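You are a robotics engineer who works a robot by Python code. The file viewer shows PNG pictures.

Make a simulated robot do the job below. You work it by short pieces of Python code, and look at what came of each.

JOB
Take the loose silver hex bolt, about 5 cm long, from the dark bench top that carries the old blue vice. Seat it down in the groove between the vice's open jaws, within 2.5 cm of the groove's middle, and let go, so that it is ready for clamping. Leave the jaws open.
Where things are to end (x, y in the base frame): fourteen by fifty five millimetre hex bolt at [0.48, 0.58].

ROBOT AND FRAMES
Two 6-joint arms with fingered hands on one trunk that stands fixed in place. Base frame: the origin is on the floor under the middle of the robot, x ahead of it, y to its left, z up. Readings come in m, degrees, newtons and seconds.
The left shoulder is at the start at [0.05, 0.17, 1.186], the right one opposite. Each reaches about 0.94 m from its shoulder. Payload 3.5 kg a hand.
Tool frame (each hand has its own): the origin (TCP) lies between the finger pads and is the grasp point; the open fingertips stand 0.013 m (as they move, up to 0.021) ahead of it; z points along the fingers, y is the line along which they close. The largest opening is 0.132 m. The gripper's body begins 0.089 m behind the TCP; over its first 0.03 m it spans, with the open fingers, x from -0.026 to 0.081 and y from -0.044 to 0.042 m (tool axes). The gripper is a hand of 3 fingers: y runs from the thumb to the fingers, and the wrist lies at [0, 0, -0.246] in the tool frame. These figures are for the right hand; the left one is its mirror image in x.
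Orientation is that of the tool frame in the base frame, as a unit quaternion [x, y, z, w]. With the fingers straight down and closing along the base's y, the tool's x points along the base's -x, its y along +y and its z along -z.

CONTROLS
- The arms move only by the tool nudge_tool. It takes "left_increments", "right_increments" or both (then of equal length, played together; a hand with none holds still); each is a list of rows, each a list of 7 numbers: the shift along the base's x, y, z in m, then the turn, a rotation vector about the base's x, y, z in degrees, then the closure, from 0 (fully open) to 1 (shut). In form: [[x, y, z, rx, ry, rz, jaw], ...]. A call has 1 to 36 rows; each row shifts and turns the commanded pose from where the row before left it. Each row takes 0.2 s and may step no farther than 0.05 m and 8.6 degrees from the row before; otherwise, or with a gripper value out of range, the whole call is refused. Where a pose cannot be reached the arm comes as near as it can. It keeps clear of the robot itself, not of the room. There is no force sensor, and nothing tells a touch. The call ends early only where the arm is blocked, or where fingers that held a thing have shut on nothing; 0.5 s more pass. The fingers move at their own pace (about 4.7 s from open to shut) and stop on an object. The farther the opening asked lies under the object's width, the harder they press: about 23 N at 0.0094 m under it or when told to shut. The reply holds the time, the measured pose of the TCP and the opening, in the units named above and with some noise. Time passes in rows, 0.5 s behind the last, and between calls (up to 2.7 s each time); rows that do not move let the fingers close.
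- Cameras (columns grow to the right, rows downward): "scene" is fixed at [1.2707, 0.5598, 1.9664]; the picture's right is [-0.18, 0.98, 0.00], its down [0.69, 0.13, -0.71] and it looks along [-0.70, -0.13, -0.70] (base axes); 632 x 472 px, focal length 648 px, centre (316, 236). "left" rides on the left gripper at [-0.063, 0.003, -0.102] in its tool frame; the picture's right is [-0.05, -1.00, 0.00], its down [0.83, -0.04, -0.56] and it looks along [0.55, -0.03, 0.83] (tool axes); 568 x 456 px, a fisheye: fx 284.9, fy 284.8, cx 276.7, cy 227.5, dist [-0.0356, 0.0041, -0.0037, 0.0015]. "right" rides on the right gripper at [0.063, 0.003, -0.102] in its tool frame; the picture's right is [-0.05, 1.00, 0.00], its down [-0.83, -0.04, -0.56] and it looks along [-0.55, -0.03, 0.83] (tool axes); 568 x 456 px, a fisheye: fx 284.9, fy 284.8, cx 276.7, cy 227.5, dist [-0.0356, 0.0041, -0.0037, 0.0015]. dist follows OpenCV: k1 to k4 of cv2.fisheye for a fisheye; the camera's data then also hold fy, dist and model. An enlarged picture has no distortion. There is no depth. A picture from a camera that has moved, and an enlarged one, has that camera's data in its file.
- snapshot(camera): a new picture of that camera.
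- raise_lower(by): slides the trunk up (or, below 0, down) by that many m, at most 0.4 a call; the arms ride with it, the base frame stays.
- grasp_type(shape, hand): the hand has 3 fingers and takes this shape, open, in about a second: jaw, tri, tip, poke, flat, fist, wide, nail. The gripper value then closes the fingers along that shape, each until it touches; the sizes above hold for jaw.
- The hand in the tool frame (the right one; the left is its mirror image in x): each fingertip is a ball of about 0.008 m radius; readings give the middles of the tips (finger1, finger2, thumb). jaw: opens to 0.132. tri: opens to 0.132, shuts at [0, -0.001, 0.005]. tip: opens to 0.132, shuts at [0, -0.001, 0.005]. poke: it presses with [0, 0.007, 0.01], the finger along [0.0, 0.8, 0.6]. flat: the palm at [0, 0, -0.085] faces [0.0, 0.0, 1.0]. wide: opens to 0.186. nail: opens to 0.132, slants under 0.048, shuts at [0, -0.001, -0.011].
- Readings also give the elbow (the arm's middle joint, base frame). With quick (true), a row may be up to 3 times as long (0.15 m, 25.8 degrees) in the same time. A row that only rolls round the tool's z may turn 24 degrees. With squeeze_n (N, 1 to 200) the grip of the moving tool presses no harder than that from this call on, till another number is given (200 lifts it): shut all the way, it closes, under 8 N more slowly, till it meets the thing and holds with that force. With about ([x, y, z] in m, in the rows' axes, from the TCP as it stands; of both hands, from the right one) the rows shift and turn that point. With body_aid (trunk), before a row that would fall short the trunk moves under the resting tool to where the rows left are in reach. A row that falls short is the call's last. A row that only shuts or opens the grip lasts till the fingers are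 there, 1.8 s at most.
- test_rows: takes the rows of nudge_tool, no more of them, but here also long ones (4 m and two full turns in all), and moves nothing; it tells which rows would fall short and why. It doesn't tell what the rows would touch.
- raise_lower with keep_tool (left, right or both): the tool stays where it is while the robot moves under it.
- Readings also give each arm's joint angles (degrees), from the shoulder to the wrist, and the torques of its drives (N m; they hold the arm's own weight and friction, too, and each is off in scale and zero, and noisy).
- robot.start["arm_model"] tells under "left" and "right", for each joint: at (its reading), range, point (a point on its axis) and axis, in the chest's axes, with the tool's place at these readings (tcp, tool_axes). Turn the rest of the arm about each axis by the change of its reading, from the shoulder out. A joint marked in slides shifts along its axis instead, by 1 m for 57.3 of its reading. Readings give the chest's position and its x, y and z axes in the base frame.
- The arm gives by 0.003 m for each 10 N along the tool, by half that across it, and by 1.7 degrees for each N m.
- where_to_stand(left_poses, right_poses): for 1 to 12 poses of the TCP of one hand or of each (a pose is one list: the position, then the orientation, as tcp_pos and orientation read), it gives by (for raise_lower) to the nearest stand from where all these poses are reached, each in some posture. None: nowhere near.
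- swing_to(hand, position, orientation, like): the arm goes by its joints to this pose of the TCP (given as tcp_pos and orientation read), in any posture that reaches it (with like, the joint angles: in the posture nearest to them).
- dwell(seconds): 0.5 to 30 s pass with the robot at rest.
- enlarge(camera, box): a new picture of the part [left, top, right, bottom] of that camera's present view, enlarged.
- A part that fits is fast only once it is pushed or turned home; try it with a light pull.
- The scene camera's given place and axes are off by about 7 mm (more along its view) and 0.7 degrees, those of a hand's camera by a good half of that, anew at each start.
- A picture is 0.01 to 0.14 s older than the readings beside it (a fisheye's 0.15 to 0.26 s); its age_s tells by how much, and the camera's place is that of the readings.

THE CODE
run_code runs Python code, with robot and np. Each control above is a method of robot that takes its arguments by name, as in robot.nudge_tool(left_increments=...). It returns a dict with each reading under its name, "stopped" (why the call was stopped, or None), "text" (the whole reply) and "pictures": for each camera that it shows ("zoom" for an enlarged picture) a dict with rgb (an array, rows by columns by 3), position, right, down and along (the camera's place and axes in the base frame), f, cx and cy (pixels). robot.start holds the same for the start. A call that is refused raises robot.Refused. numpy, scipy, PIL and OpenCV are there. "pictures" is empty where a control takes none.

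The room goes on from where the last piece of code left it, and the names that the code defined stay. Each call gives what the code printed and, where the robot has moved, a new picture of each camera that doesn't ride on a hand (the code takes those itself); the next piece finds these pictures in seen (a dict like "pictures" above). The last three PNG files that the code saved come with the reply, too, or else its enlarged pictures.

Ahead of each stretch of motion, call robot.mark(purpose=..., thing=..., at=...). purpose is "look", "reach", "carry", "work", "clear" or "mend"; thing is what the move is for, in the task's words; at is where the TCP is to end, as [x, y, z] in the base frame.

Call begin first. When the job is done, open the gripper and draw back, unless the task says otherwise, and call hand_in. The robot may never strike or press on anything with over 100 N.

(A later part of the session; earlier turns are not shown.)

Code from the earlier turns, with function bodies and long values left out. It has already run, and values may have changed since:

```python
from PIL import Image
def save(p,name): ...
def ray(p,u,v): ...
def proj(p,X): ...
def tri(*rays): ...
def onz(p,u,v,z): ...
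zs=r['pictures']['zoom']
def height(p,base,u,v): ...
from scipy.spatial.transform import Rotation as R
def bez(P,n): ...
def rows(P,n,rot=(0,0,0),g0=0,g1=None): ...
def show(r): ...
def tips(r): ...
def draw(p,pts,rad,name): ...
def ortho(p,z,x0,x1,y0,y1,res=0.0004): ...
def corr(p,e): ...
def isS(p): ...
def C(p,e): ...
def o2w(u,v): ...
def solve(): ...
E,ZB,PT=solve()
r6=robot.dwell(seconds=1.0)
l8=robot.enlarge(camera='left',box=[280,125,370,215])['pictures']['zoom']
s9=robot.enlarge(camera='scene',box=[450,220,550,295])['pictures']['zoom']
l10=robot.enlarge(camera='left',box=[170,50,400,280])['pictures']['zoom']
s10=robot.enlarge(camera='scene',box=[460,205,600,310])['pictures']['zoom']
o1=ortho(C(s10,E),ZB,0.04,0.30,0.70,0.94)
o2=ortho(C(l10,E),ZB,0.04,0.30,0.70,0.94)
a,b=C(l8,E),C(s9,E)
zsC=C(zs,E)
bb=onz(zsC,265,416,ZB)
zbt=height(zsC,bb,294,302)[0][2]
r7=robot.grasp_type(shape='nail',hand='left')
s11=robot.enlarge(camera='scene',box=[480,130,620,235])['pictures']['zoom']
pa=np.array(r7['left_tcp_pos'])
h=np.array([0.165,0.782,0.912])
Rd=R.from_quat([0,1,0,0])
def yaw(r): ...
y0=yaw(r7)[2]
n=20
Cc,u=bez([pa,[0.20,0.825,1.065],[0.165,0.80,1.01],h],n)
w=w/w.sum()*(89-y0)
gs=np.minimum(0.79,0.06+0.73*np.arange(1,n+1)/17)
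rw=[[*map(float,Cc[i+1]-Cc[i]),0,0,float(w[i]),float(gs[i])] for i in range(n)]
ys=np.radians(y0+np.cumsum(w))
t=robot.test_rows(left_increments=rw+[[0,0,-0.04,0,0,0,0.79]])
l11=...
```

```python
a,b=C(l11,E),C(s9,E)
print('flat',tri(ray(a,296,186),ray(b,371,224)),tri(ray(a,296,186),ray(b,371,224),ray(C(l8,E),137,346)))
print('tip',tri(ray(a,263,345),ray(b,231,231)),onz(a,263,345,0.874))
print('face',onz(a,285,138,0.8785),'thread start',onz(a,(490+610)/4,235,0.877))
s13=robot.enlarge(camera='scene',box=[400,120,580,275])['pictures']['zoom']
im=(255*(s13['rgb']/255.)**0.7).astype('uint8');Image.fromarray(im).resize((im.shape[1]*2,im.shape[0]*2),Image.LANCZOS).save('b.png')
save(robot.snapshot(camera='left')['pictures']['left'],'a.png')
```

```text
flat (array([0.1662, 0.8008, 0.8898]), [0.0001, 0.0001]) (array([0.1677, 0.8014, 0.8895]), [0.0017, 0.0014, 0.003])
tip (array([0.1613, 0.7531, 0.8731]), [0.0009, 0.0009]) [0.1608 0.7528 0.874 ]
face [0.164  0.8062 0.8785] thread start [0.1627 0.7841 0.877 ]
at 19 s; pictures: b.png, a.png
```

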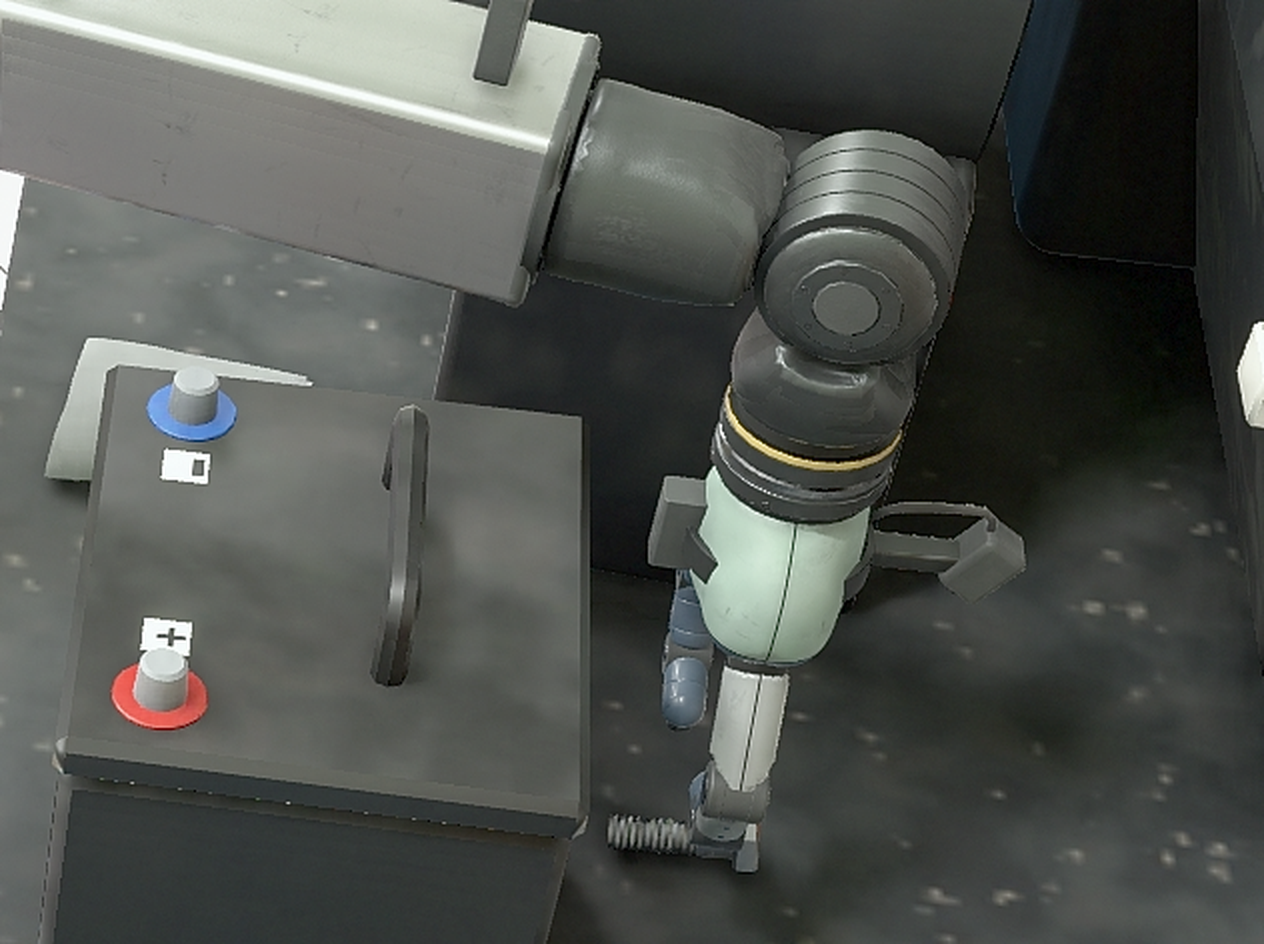

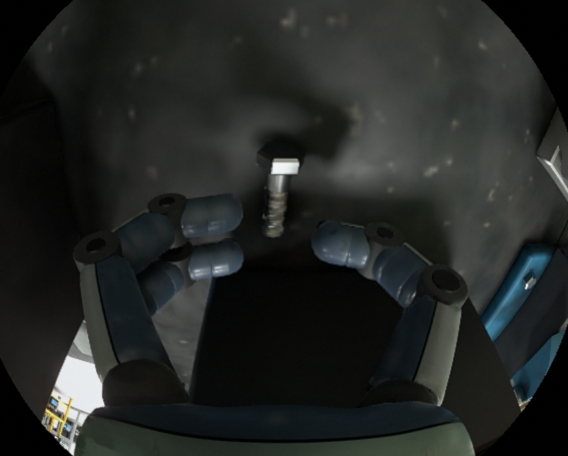

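```python
pa=np.array([0.165,0.7826,0.911]); g=np.array([0.163,0.7755,0.866])
rw=rows([pa,[g[0],g[1],0.895],g],7,rot=(0,0,-2.2),g0=0.79,g1=0.79)
robot.mark(purpose='mend',thing='silver hex bolt',at=g.tolist())
r9=robot.nudge_tool(left_increments=rw); show(r9)
l12=robot.enlarge(camera='left',box=[180,130,380,330])['pictures']['zoom']
s14=robot.enlarge(camera='scene',box=[450,205,550,280])['pictures']['zoom']
print(tips(r9))
draw(C(l12,E),[],0.008,'a.png');draw(C(s14,E),[],0.008,'b.png')
```

```text
{'stopped': None, 'clock': 20.9, 'left_tcp_pos': [0.1614, 0.7763, 0.8661], 'left_orientation': [-0.687, 0.726, -0.002, -0.001], 'left_opening': 0.0268, 'left_shape': 'nail', 'left_fingertips': [[-0.0113, 0.0223, -0.0109], [0.0122, 0.0226, -0.011], [0.0001, -0.0223, -0.0126]], 'left_joint angles': [79.4, 83.4, 0.0, 11.4, 0.0, -83.5, 97.3], 'left_joint torques': [-0.43, 20.76, 0.97, -2.3, -0.07, 0.04, 0.01], 'left_elbow': [0.1443, 0.6774, 1.1225], "left joints allow a turn about the tool's z of": [270.0, -70.0], 'chest position': [-0.0001, 0.0018, 1.1851]}
[[0.1397 0.7889 0.8769]
 [0.1381 0.7654 0.8771]
 [0.1836 0.775  0.8787]]
at 21 s; pictures: scene, a.png, b.png
```

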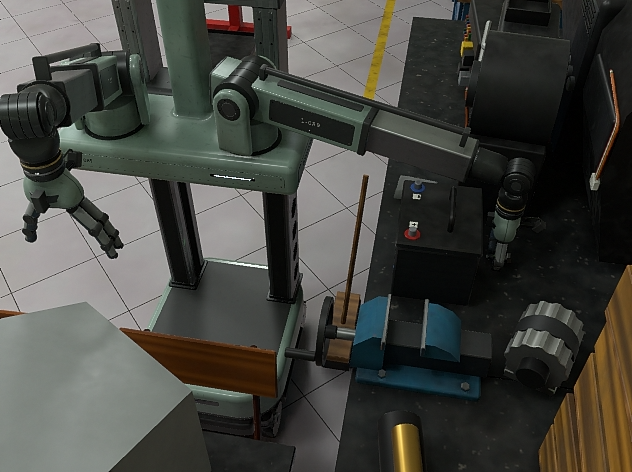

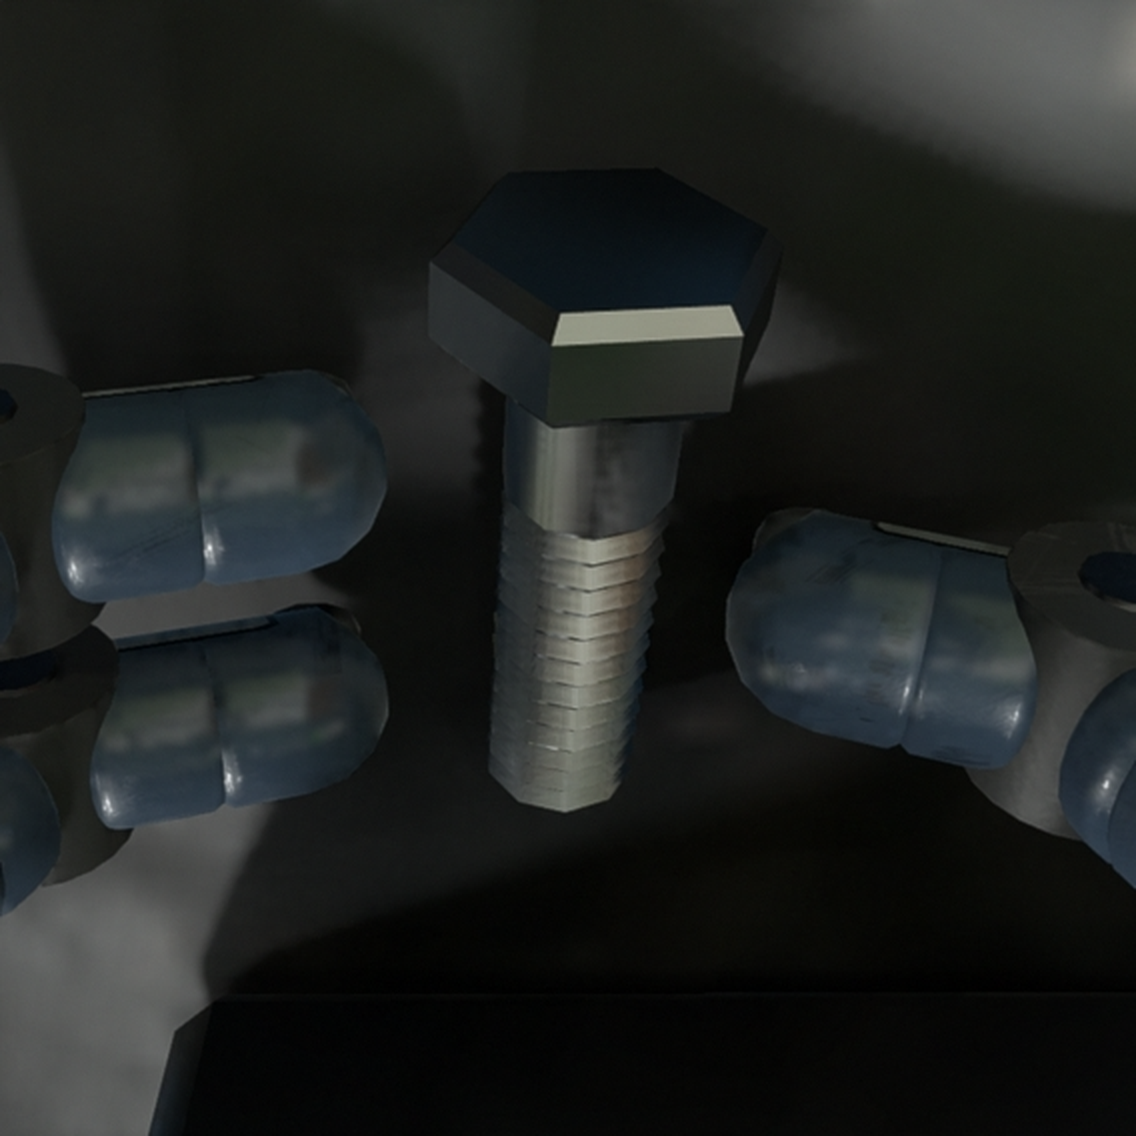

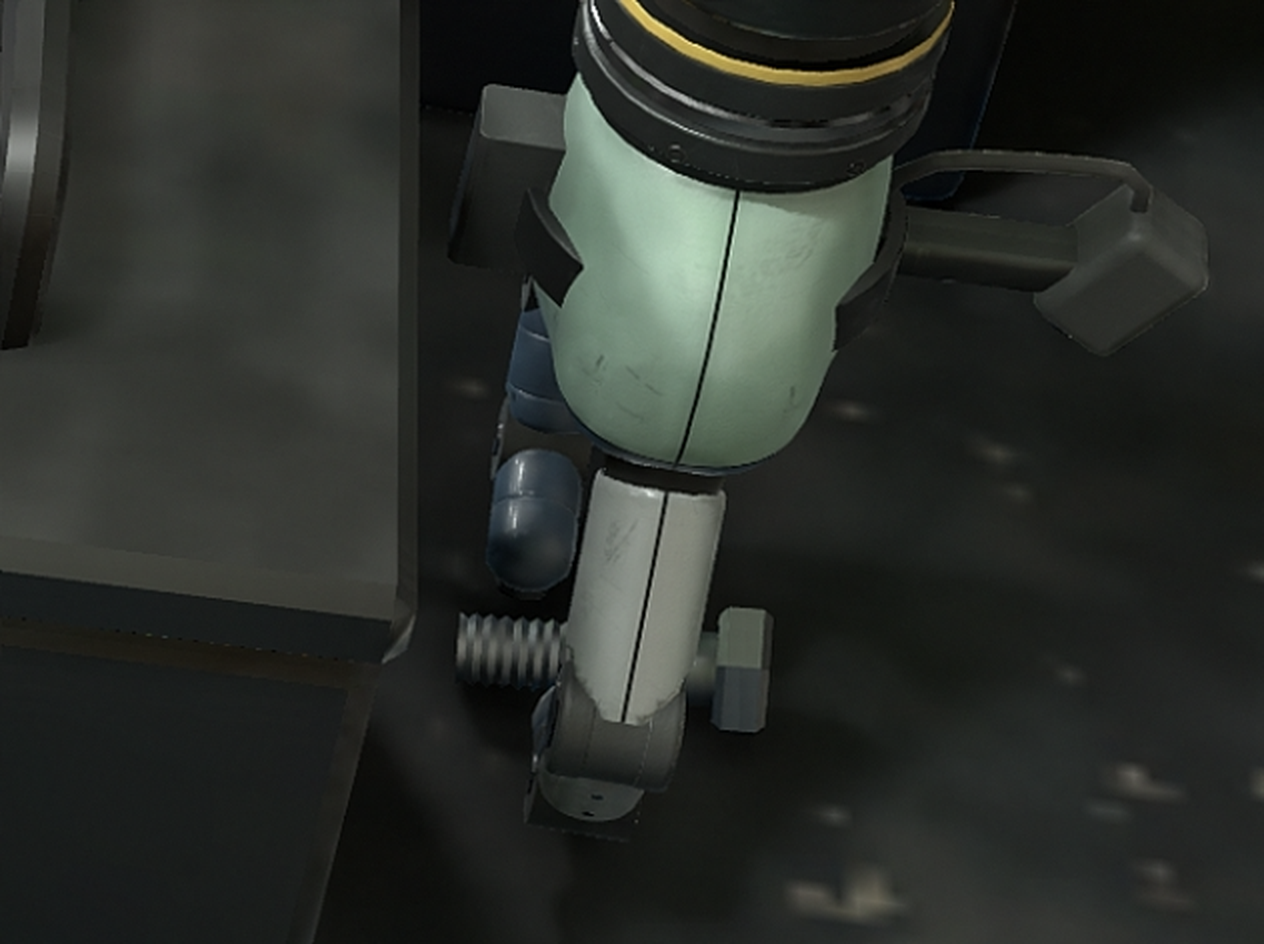

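```python
a,b=C(l11,E),C(l12,E)
for nm,p,q in [('flatL',(528,343),(552,346)),('flatR',(662,343),(742,336)),('botL',(500,230),(508,173)),('botR',(608,231),(661,169)),('vL',(442,290),(430,262)),('vR',(697,289),(781,246)),('tiptop',(530,727),(567,811))]:
    print(nm,tri(ray(a,p[0]/2,p[1]/2),ray(b,q[0]/2,q[1]/2)))
s=C(s14,E)
print('flatL',tri(ray(s,383,304.5),ray(b,276,173)),'flatR',tri(ray(s,383,334),ray(b,371,168)))
print('f2',tri(ray(s,265,273),ray(b,292/2,700/2)))
```

```text
flatL (array([0.1603, 0.7941, 0.8654]), [0.0003, 0.0003])
flatR (array([0.1752, 0.7962, 0.869 ]), [0.0007, 0.0007])
botL (array([0.1558, 0.7912, 0.8151]), [0.0002, 0.0002])
botR (array([0.1705, 0.7993, 0.8387]), [0.001, 0.001])
vL (array([0.1488, 0.7911, 0.8404]), [0.0, 0.0])
vR (array([0.1805, 0.7969, 0.8525]), [0.0009, 0.0009])
tiptop (array([0.1618, 0.74  , 0.8642]), [0.0003, 0.0003])
flatL (array([0.1601, 0.8057, 0.8909]), [0.0008, 0.0008]) flatR (array([0.1728, 0.8056, 0.8887]), [0.0005, 0.0005])
f2 (array([0.1375, 0.7656, 0.8775]), [0.0006, 0.0006])
at 21 s; pictures: none, as the robot has not moved
```

```python
robot.mark(purpose='mend',thing='silver hex bolt',at=[0.163,0.776,0.8635])
r10=robot.nudge_tool(left_increments=[[0.0008,0,-0.0025,0,0,0,0.79],[0,0,0,0,0,0,1.0]],squeeze_n=12); show(r10)
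l13=robot.enlarge(camera='left',box=[180,130,380,330])['pictures']['zoom']
s15=robot.enlarge(camera='scene',box=[450,205,550,280])['pictures']['zoom']
print(tips(r10))
draw(C(l13,E),[],0.008,'a.png');draw(C(s15,E),[],0.008,'b.png')
```

```text
{'stopped': None, 'clock': 22.5, 'left_tcp_pos': [0.1646, 0.7745, 0.8644], 'left_orientation': [-0.687, 0.726, -0.002, -0.001], 'left_opening': 0.0093, 'left_shape': 'nail', 'left_fingertips': [[-0.0119, 0.0114, -0.0116], [0.0114, 0.0103, -0.0106], [-0.0003, -0.014, -0.0131]], 'left_joint angles': [79.3, 83.1, 0.0, 11.5, 0.0, -83.2, 97.4], 'left_joint torques': [-0.17, 21.6, 0.92, -2.63, -0.07, -0.01, 0.04], 'left_elbow': [0.1452, 0.6776, 1.1239], "left joints allow a turn about the tool's z of": [270.0, -70.0], 'chest position': [-0.0001, 0.0019, 1.1851]}
[[0.1539 0.7871 0.8759]
 [0.1537 0.7637 0.875 ]
 [0.1786 0.7741 0.8775]]
at 23 s; pictures: scene, a.png, b.png
```

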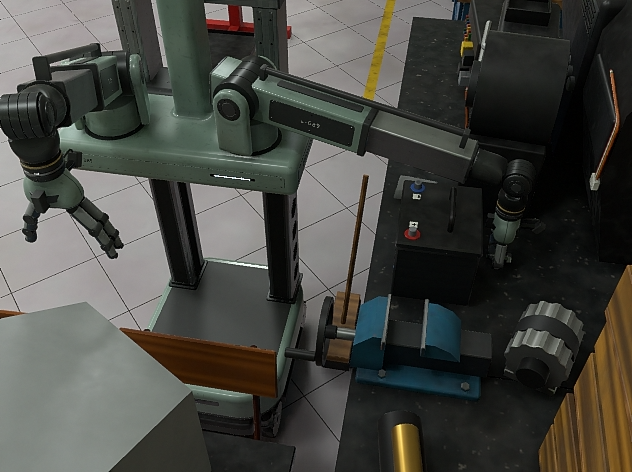

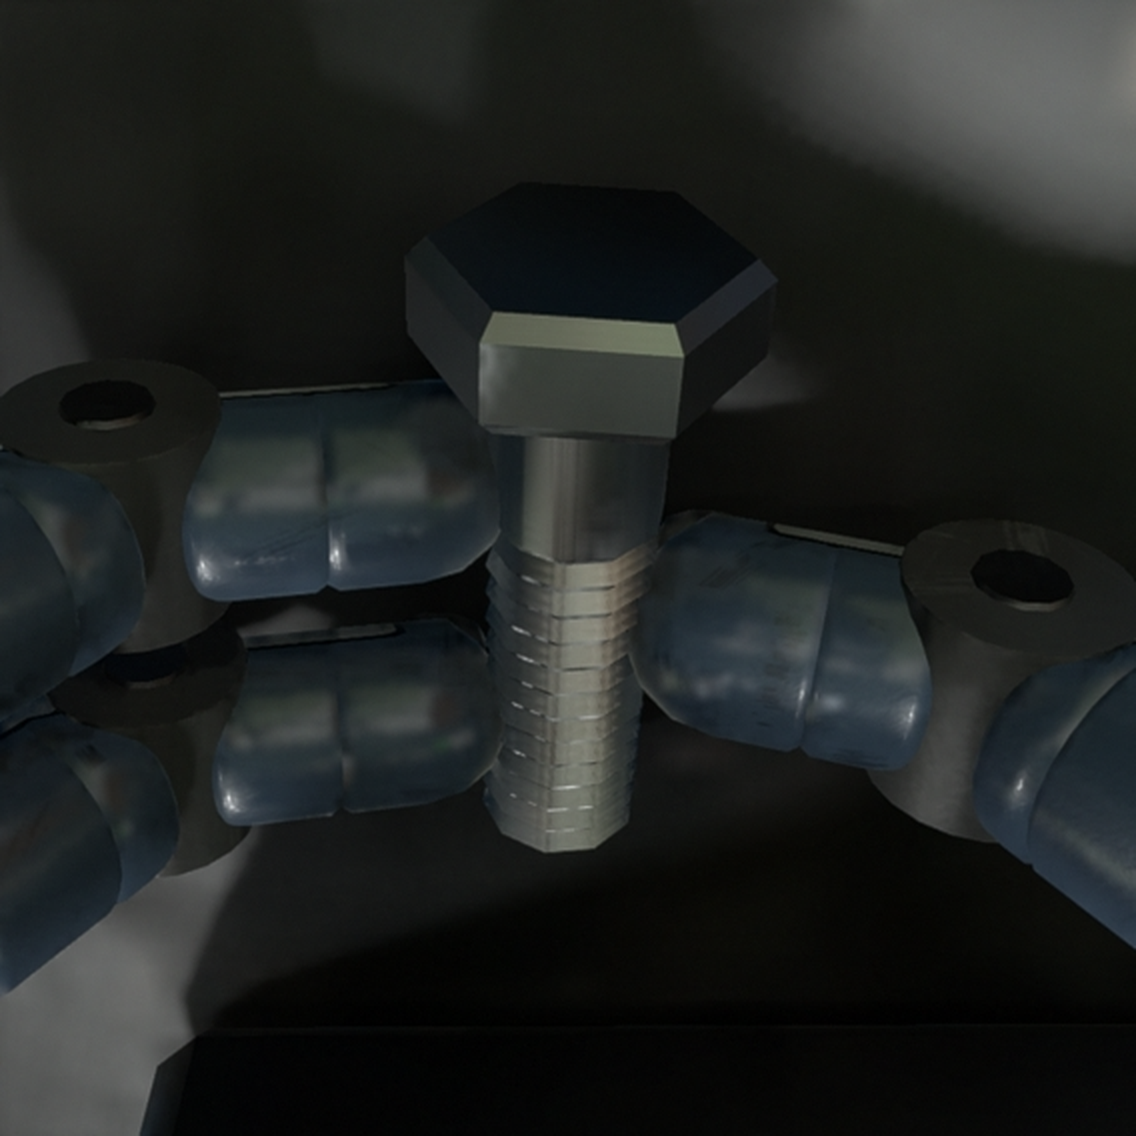

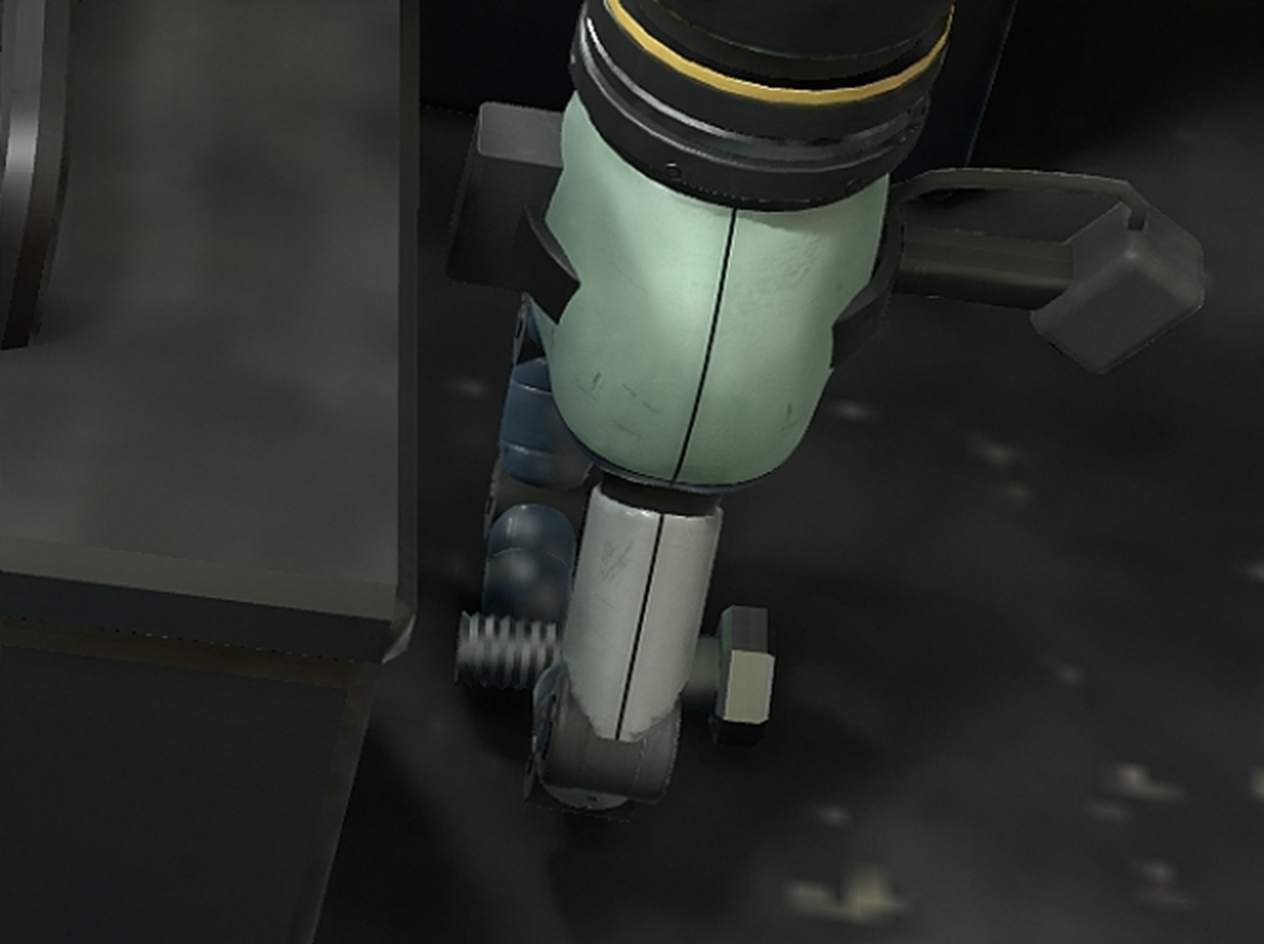

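```python
robot.mark(purpose='carry',thing='silver hex bolt',at=[0.479,0.577,0.949])
r11=robot.nudge_tool(left_increments=[[0,0.0005,dz,0,0,0,1.0] for dz in (0.004,0.008,0.008,0.008)]); show(r11)
l14=robot.enlarge(camera='left',box=[180,130,380,330])['pictures']['zoom']
s16=robot.enlarge(camera='scene',box=[450,205,550,280])['pictures']['zoom']
draw(C(l14,E),[],0.008,'a.png');draw(C(s16,E),[],0.008,'b.png')
```

```text
{'stopped': None, 'clock': 23.8, 'left_tcp_pos': [0.1643, 0.7767, 0.8925], 'left_orientation': [-0.687, 0.726, -0.002, -0.001], 'left_opening': 0.0086, 'left_shape': 'nail', 'left_fingertips': [[-0.0119, 0.0114, -0.0116], [0.0114, 0.0103, -0.0106], [-0.0003, -0.014, -0.0131]], 'left_joint angles': [79.3, 85.7, 0.0, 11.4, 0.0, -85.8, 97.4], 'left_joint torques': [-0.19, 22.84, 0.91, -1.8, -0.11, -0.07, 0.03], 'left_elbow': [0.1468, 0.6798, 1.1462], "left joints allow a turn about the tool's z of": [270.0, -70.0], 'chest position': [-0.0, 0.0019, 1.1851]}
at 24 s; pictures: scene, a.png, b.png
```

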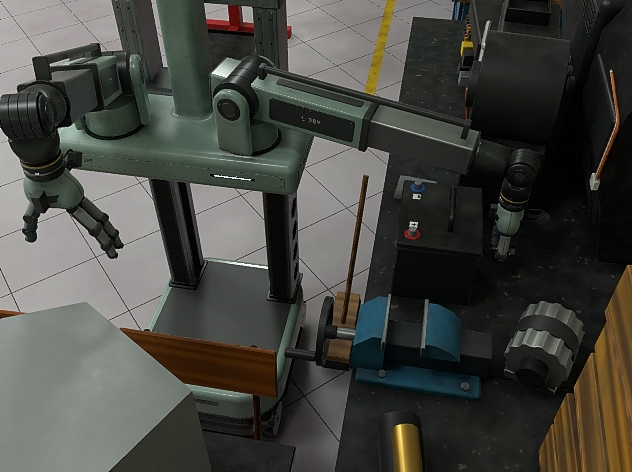

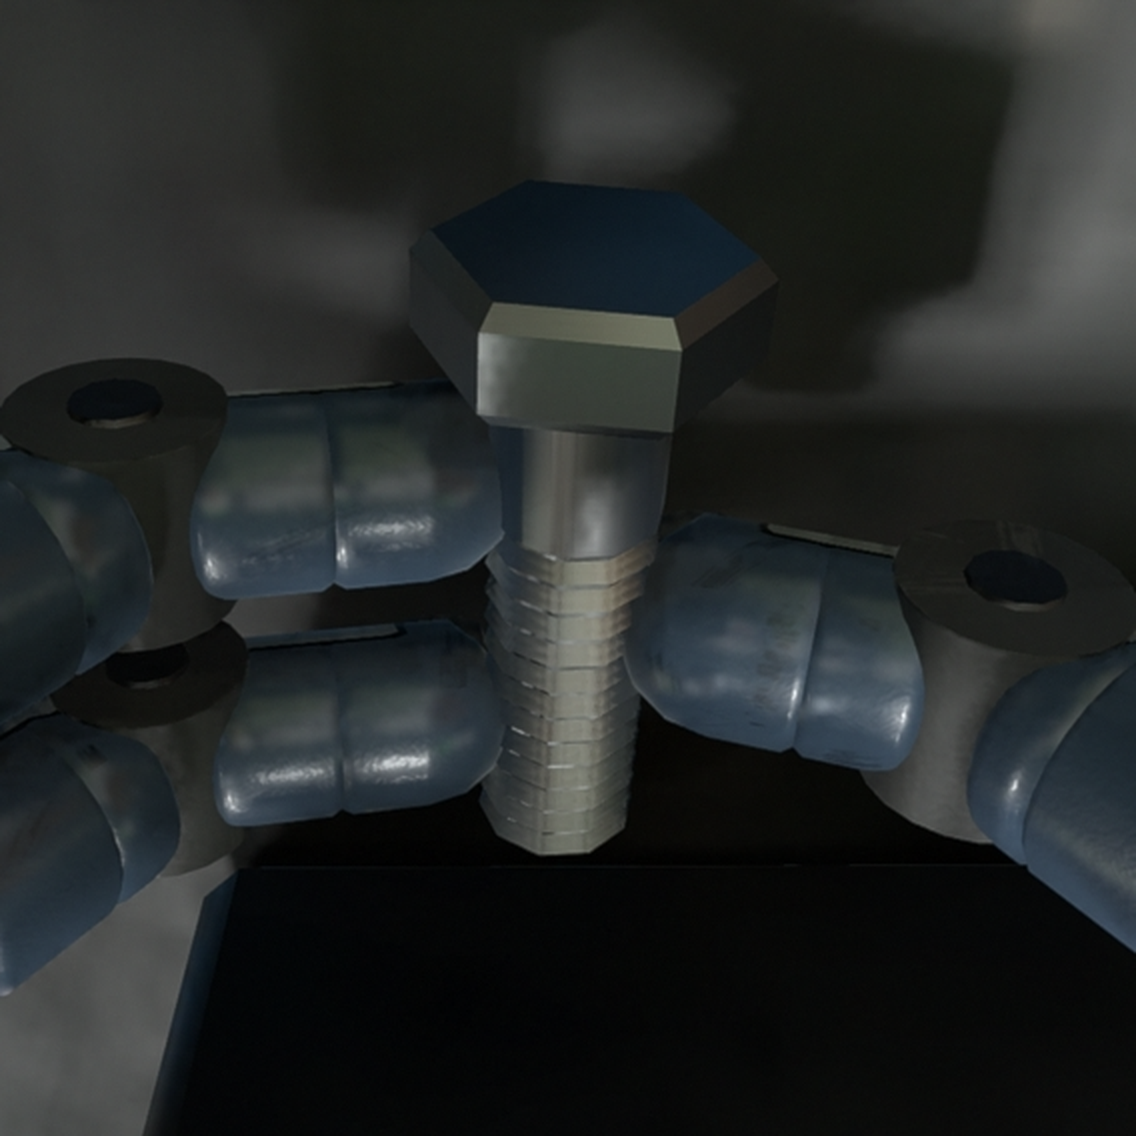

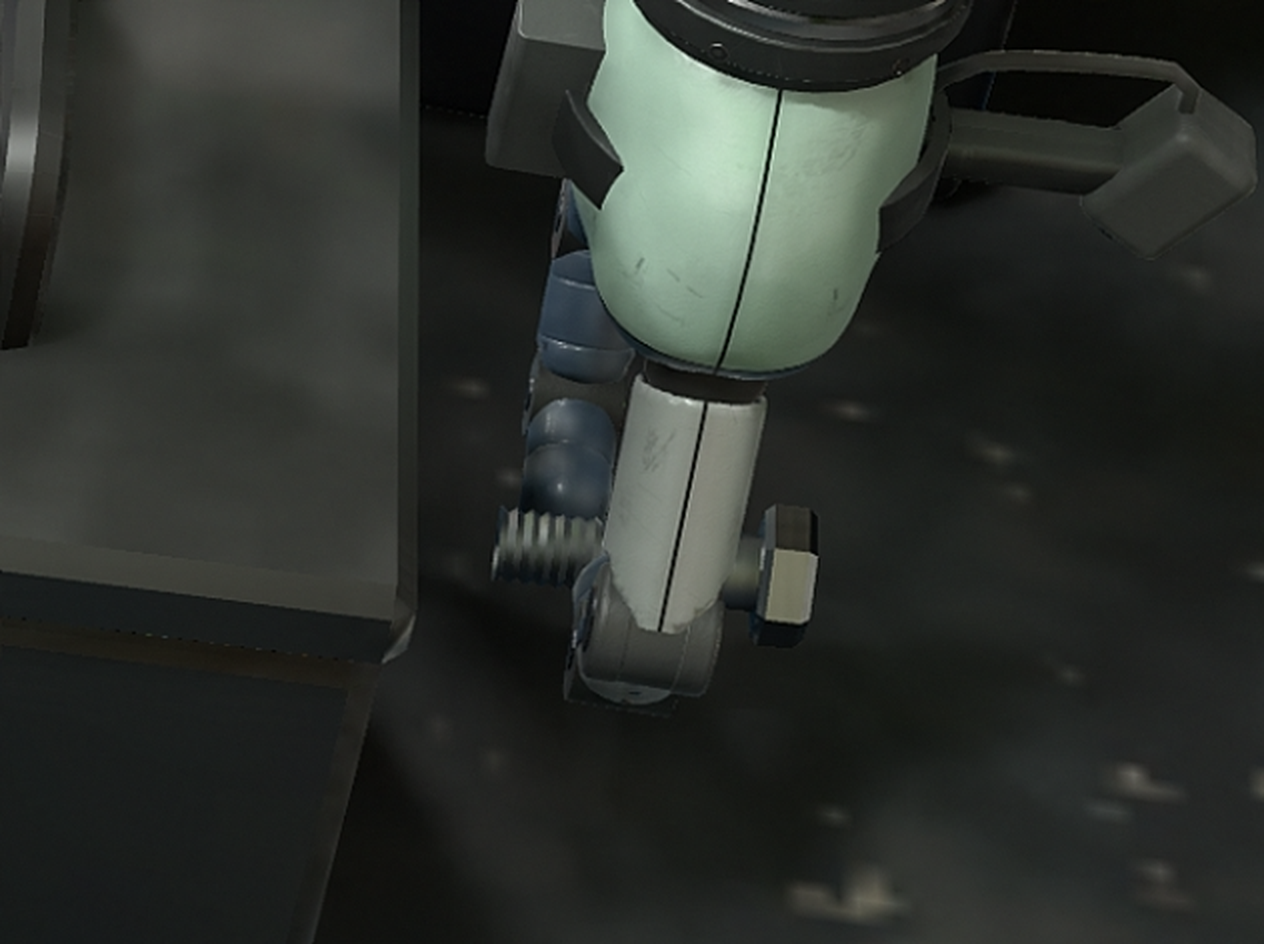

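```python
pa=np.array([0.164,0.777,0.892]); h=np.array([0.479,0.5773,1.008])
P=[pa,[0.165,0.80,1.07],[0.46,0.82,1.07],[0.479,0.5773,1.09],h]
rw=rows(P,24,rot=(0,0,3),g0=1.0)
print(bez(P,24)[0])
t=robot.test_rows(left_increments=rw+[[0,0,-0.06,0,0,0,1]]); print(t['text'])
if t['text'].startswith('every'):
    robot.mark(purpose='carry',thing='silver hex bolt',at=[0.479,0.577,0.949])
    r12=robot.nudge_tool(left_increments=rw); show(r12)
    l15=robot.enlarge(camera='left',box=[180,130,380,330])['pictures']['zoom']
    l16=robot.enlarge(camera='left',box=[130,40,430,340])['pictures']['zoom']
    s17=robot.enlarge(camera='scene',box=[350,275,470,365])['pictures']['zoom']
    draw(l15,[],0,'a.png');draw(s17,[],0,'b.png');draw(l16,[],0,'c.png')
```

```text
[[0.164  0.777  0.892 ]
 [0.164  0.7773 0.8946]
 [0.1644 0.7783 0.9022]
 [0.1659 0.78   0.9142]
 [0.1697 0.7821 0.9298]
 [0.1771 0.7844 0.9481]
 [0.1892 0.7865 0.9677]
 [0.2063 0.7877 0.9869]
 [0.228  0.7871 1.0047]
 [0.2533 0.7841 1.0203]
 [0.2809 0.7783 1.0335]
 [0.3098 0.7693 1.0443]
 [0.3388 0.7568 1.0527]
 [0.3667 0.7411 1.0588]
 [0.3925 0.7224 1.0626]
 [0.4154 0.7012 1.0643]
 [0.4349 0.6786 1.0638]
 [0.4505 0.6554 1.0612]
 [0.4623 0.633  1.0564]
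 [0.4705 0.6126 1.0494]
 [0.4755 0.5959 1.04  ]
 [0.478  0.5843 1.0289]
 [0.4788 0.5788 1.0181]
 [0.479  0.5774 1.0106]
 [0.479  0.5773 1.008 ]]
every row is in reach
left fingertips at the last pose, as now bent (base frame): [[0.468, 0.59, 0.959], [0.468, 0.566, 0.959], [0.493, 0.578, 0.961]]
{'stopped': None, 'clock': 29.1, 'left_tcp_pos': [0.4817, 0.5784, 1.0076], 'left_orientation': [-0.704, 0.71, -0.001, 0.0], 'left_opening': 0.0076, 'left_shape': 'nail', 'left_fingertips': [[-0.0119, 0.0114, -0.0116], [0.0114, 0.0103, -0.0106], [0.0001, -0.0138, -0.0124]], 'left_joint angles': [43.5, 96.7, 0.0, 10.1, 0.0, -96.8, 136.2], 'left_joint torques': [0.03, 21.13, 1.02, 1.33, -0.08, -0.02, 0.03], 'left_elbow': [0.4076, 0.5085, 1.2442], "left joints allow a turn about the tool's z of": [300.0, -30.0], 'chest position': [0.0004, 0.0016, 1.1851]}
at 29 s; pictures: scene, a.png, b.png, c.png
```

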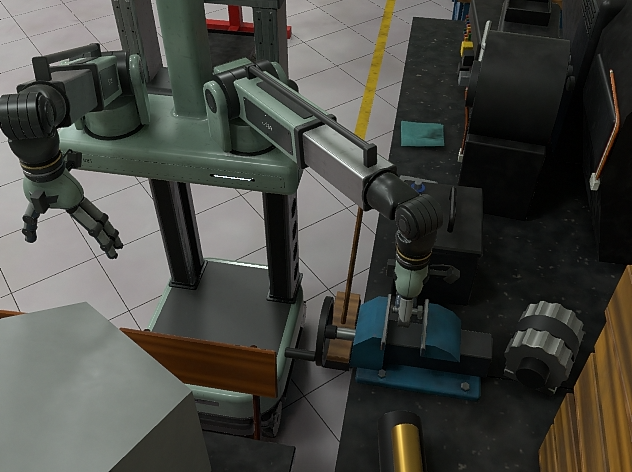

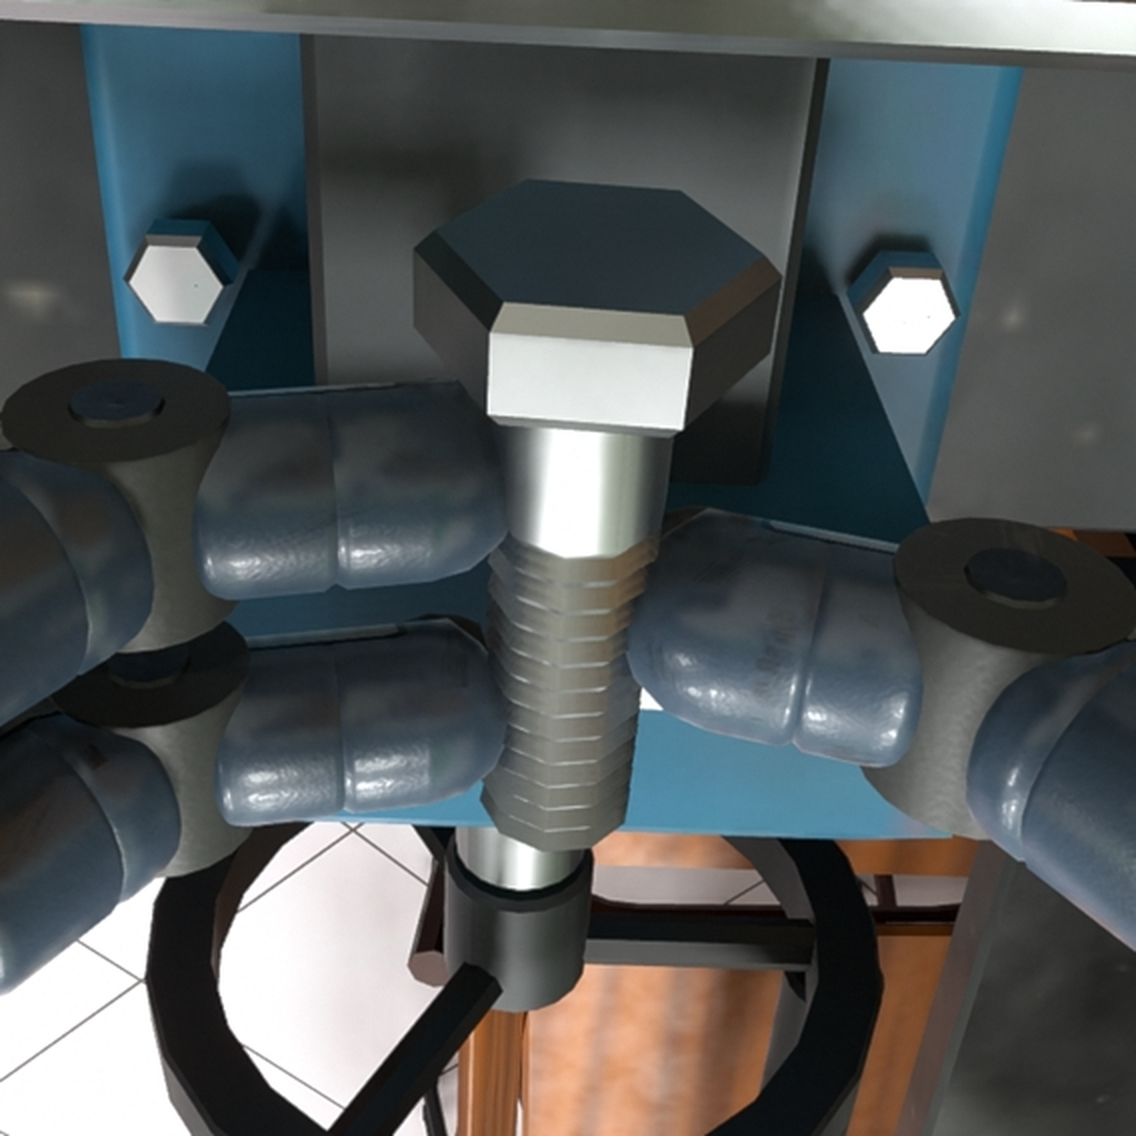

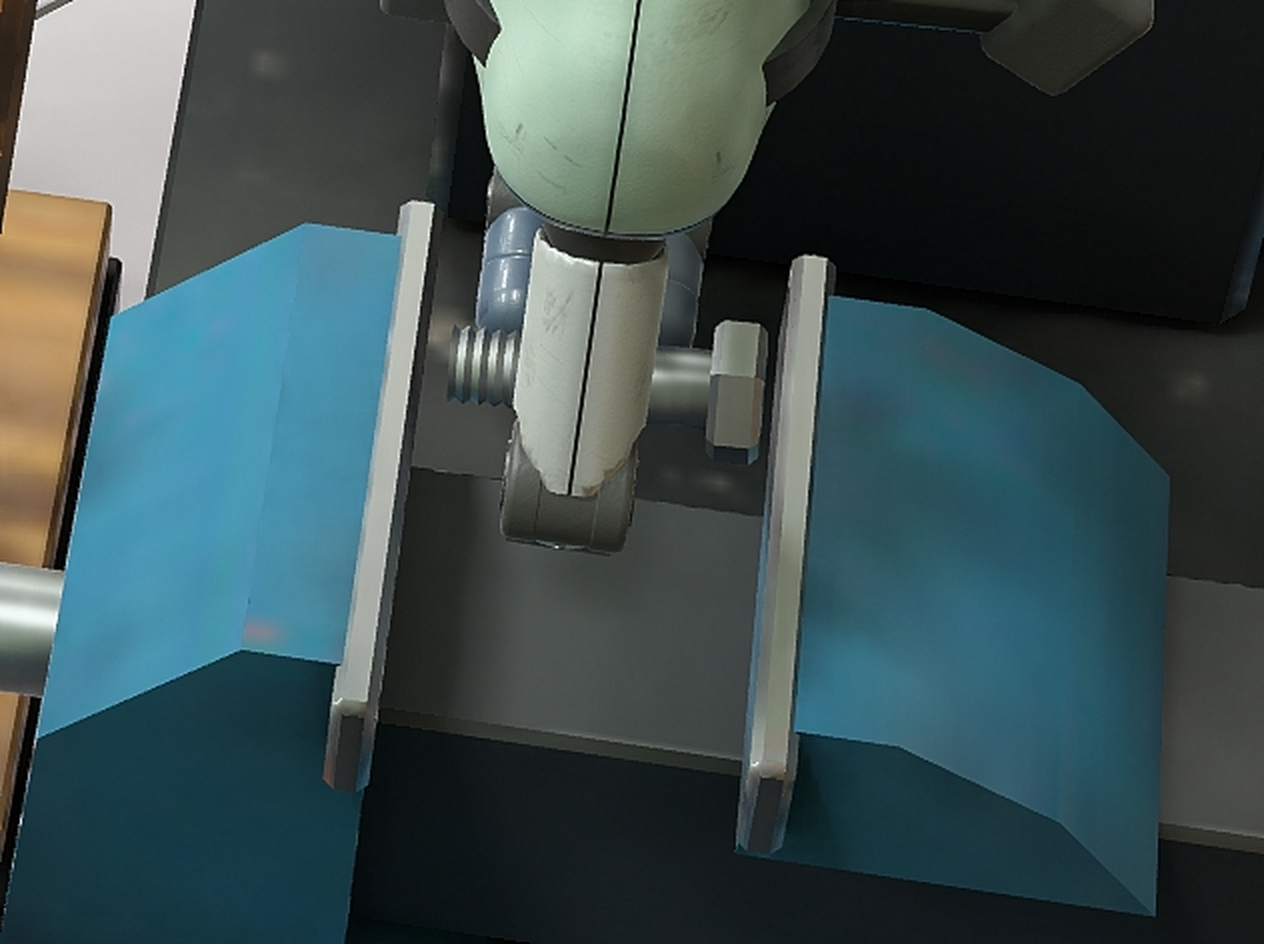

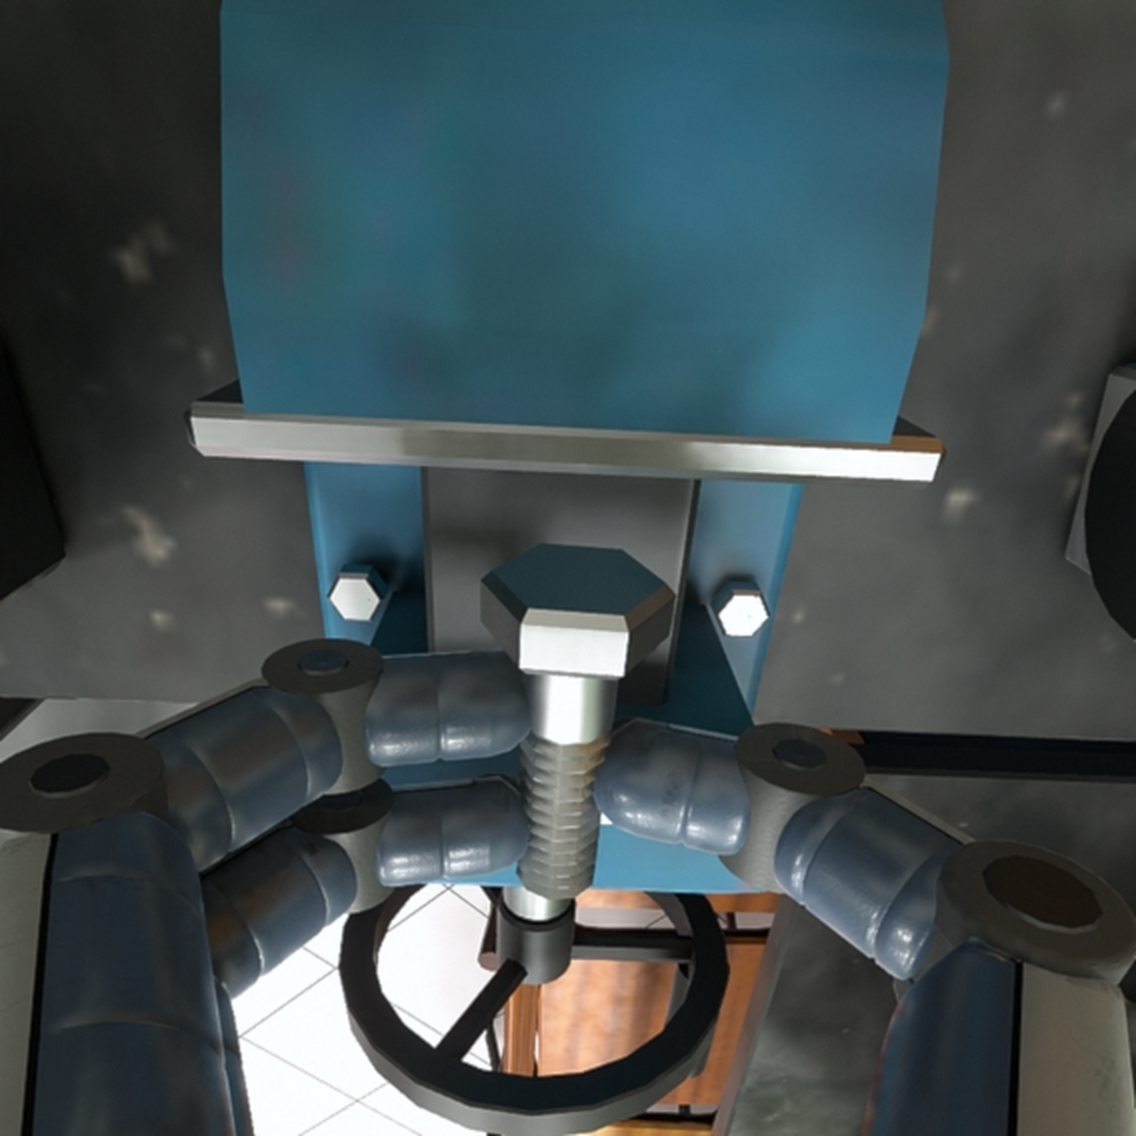

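```python
s=C(s17,E);a=C(l15,E);c=C(l16,E)
print('tip end',onz(s,447/2,385/2,1.019),onz(s,452/2,330/2,1.019))
print('head end',onz(s,768/2,335/2,1.024),onz(s,765/2,380/2,1.03),onz(s,760/2,448/2,1.027))
print('j1 face',onz(s,435/2,208/2,0.995),onz(s,374/2,705/2,0.995),onz(s,369/2,785/2,0.972))
print('j2 face',onz(s,792/2,262/2,0.995),onz(s,748/2,768/2,0.995),onz(s,738/2,845/2,0.972))
print('j2 top',tri(ray(s,815/2,257/2),ray(c,195/2,432/2)),tri(ray(s,771/2,762/2),ray(c,937/2,465/2)))
print('head edge',tri(ray(s,760/2,377/2),ray(a,692/2,348/2)),tri(ray(s,760/2,323/2),ray(a,490/2,333/2)))
print('slide corner',tri(ray(s,381/2,708/2),ray(a,757/2,484/2)))
for z in (0.947,0.951,0.955):
    print(z,onz(s,560/2,733/2,z),onz(a,800/2,170/2,z),onz(s,700/2,507/2,z),onz(a,320/2,200/2,z))
```

```text
tip end [0.4865 0.5554 1.019 ] [0.4738 0.555  1.019 ]
head end [0.4689 0.6104 1.024 ] [0.4843 0.6102 1.03  ] [0.4972 0.6106 1.027 ]
j1 face [0.4249 0.5487 0.995 ] [0.5404 0.55   0.995 ] [0.5407 0.5508 0.972 ]
j2 face [0.426  0.6151 0.995 ] [0.5419 0.6152 0.995 ] [0.5416 0.6159 0.972 ]
j2 top (array([0.4212, 0.6191, 0.9922]), [0.0003, 0.0003]) (array([0.5372, 0.6193, 0.9912]), [0.0001, 0.0001])
head edge (array([0.4859, 0.6086, 1.0331]), [0.0007, 0.0007]) (array([0.4729, 0.6081, 1.032 ]), [0.0004, 0.0004])
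slide corner (array([0.5076, 0.5502, 0.9516]), [0.0009, 0.0009])
0.947 [0.5045 0.5836 0.947 ] [0.5076 0.5905 0.947 ] [0.4477 0.6048 0.947 ] [0.4501 0.584  0.947 ]
0.951 [0.5075 0.5835 0.951 ] [0.5068 0.5918 0.951 ] [0.4509 0.6046 0.951 ] [0.4507 0.5855 0.951 ]
0.955 [0.5105 0.5834 0.955 ] [0.5061 0.5932 0.955 ] [0.4542 0.6044 0.955 ] [0.4513 0.587  0.955 ]
at 29 s; pictures: none, as the robot has not moved
```

```python
rw=rows([[0,0,1.008],[0,0,0.9485]],9,g0=1.0)
robot.mark(purpose='carry',thing='silver hex bolt',at=[0.479,0.577,0.9485])
r13=robot.nudge_tool(left_increments=rw); show(r13)
l17=robot.enlarge(camera='left',box=[180,130,380,330])['pictures']['zoom']
s18=robot.enlarge(camera='scene',box=[355,290,455,365])['pictures']['zoom']
draw(l17,[],0,'a.png');draw(s18,[],0,'b.png')
```

```text
{'stopped': None, 'clock': 31.3, 'left_tcp_pos': [0.4802, 0.578, 0.9485], 'left_orientation': [-0.705, 0.709, -0.001, 0.0], 'left_opening': 0.0078, 'left_shape': 'nail', 'left_fingertips': [[-0.0119, 0.0114, -0.0116], [0.0114, 0.0103, -0.0106], [-0.0002, -0.0144, -0.0122]], 'left_joint angles': [43.5, 91.0, 0.0, 9.8, 0.0, -91.1, 136.1], 'left_joint torques': [-0.64, 20.03, 1.0, -0.04, -0.08, 0.05, 0.09], 'left_elbow': [0.4077, 0.5088, 1.195], "left joints allow a turn about the tool's z of": [300.0, -30.0], 'chest position': [0.0003, 0.0016, 1.1851]}
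at 31 s; pictures: scene, a.png, b.png
```

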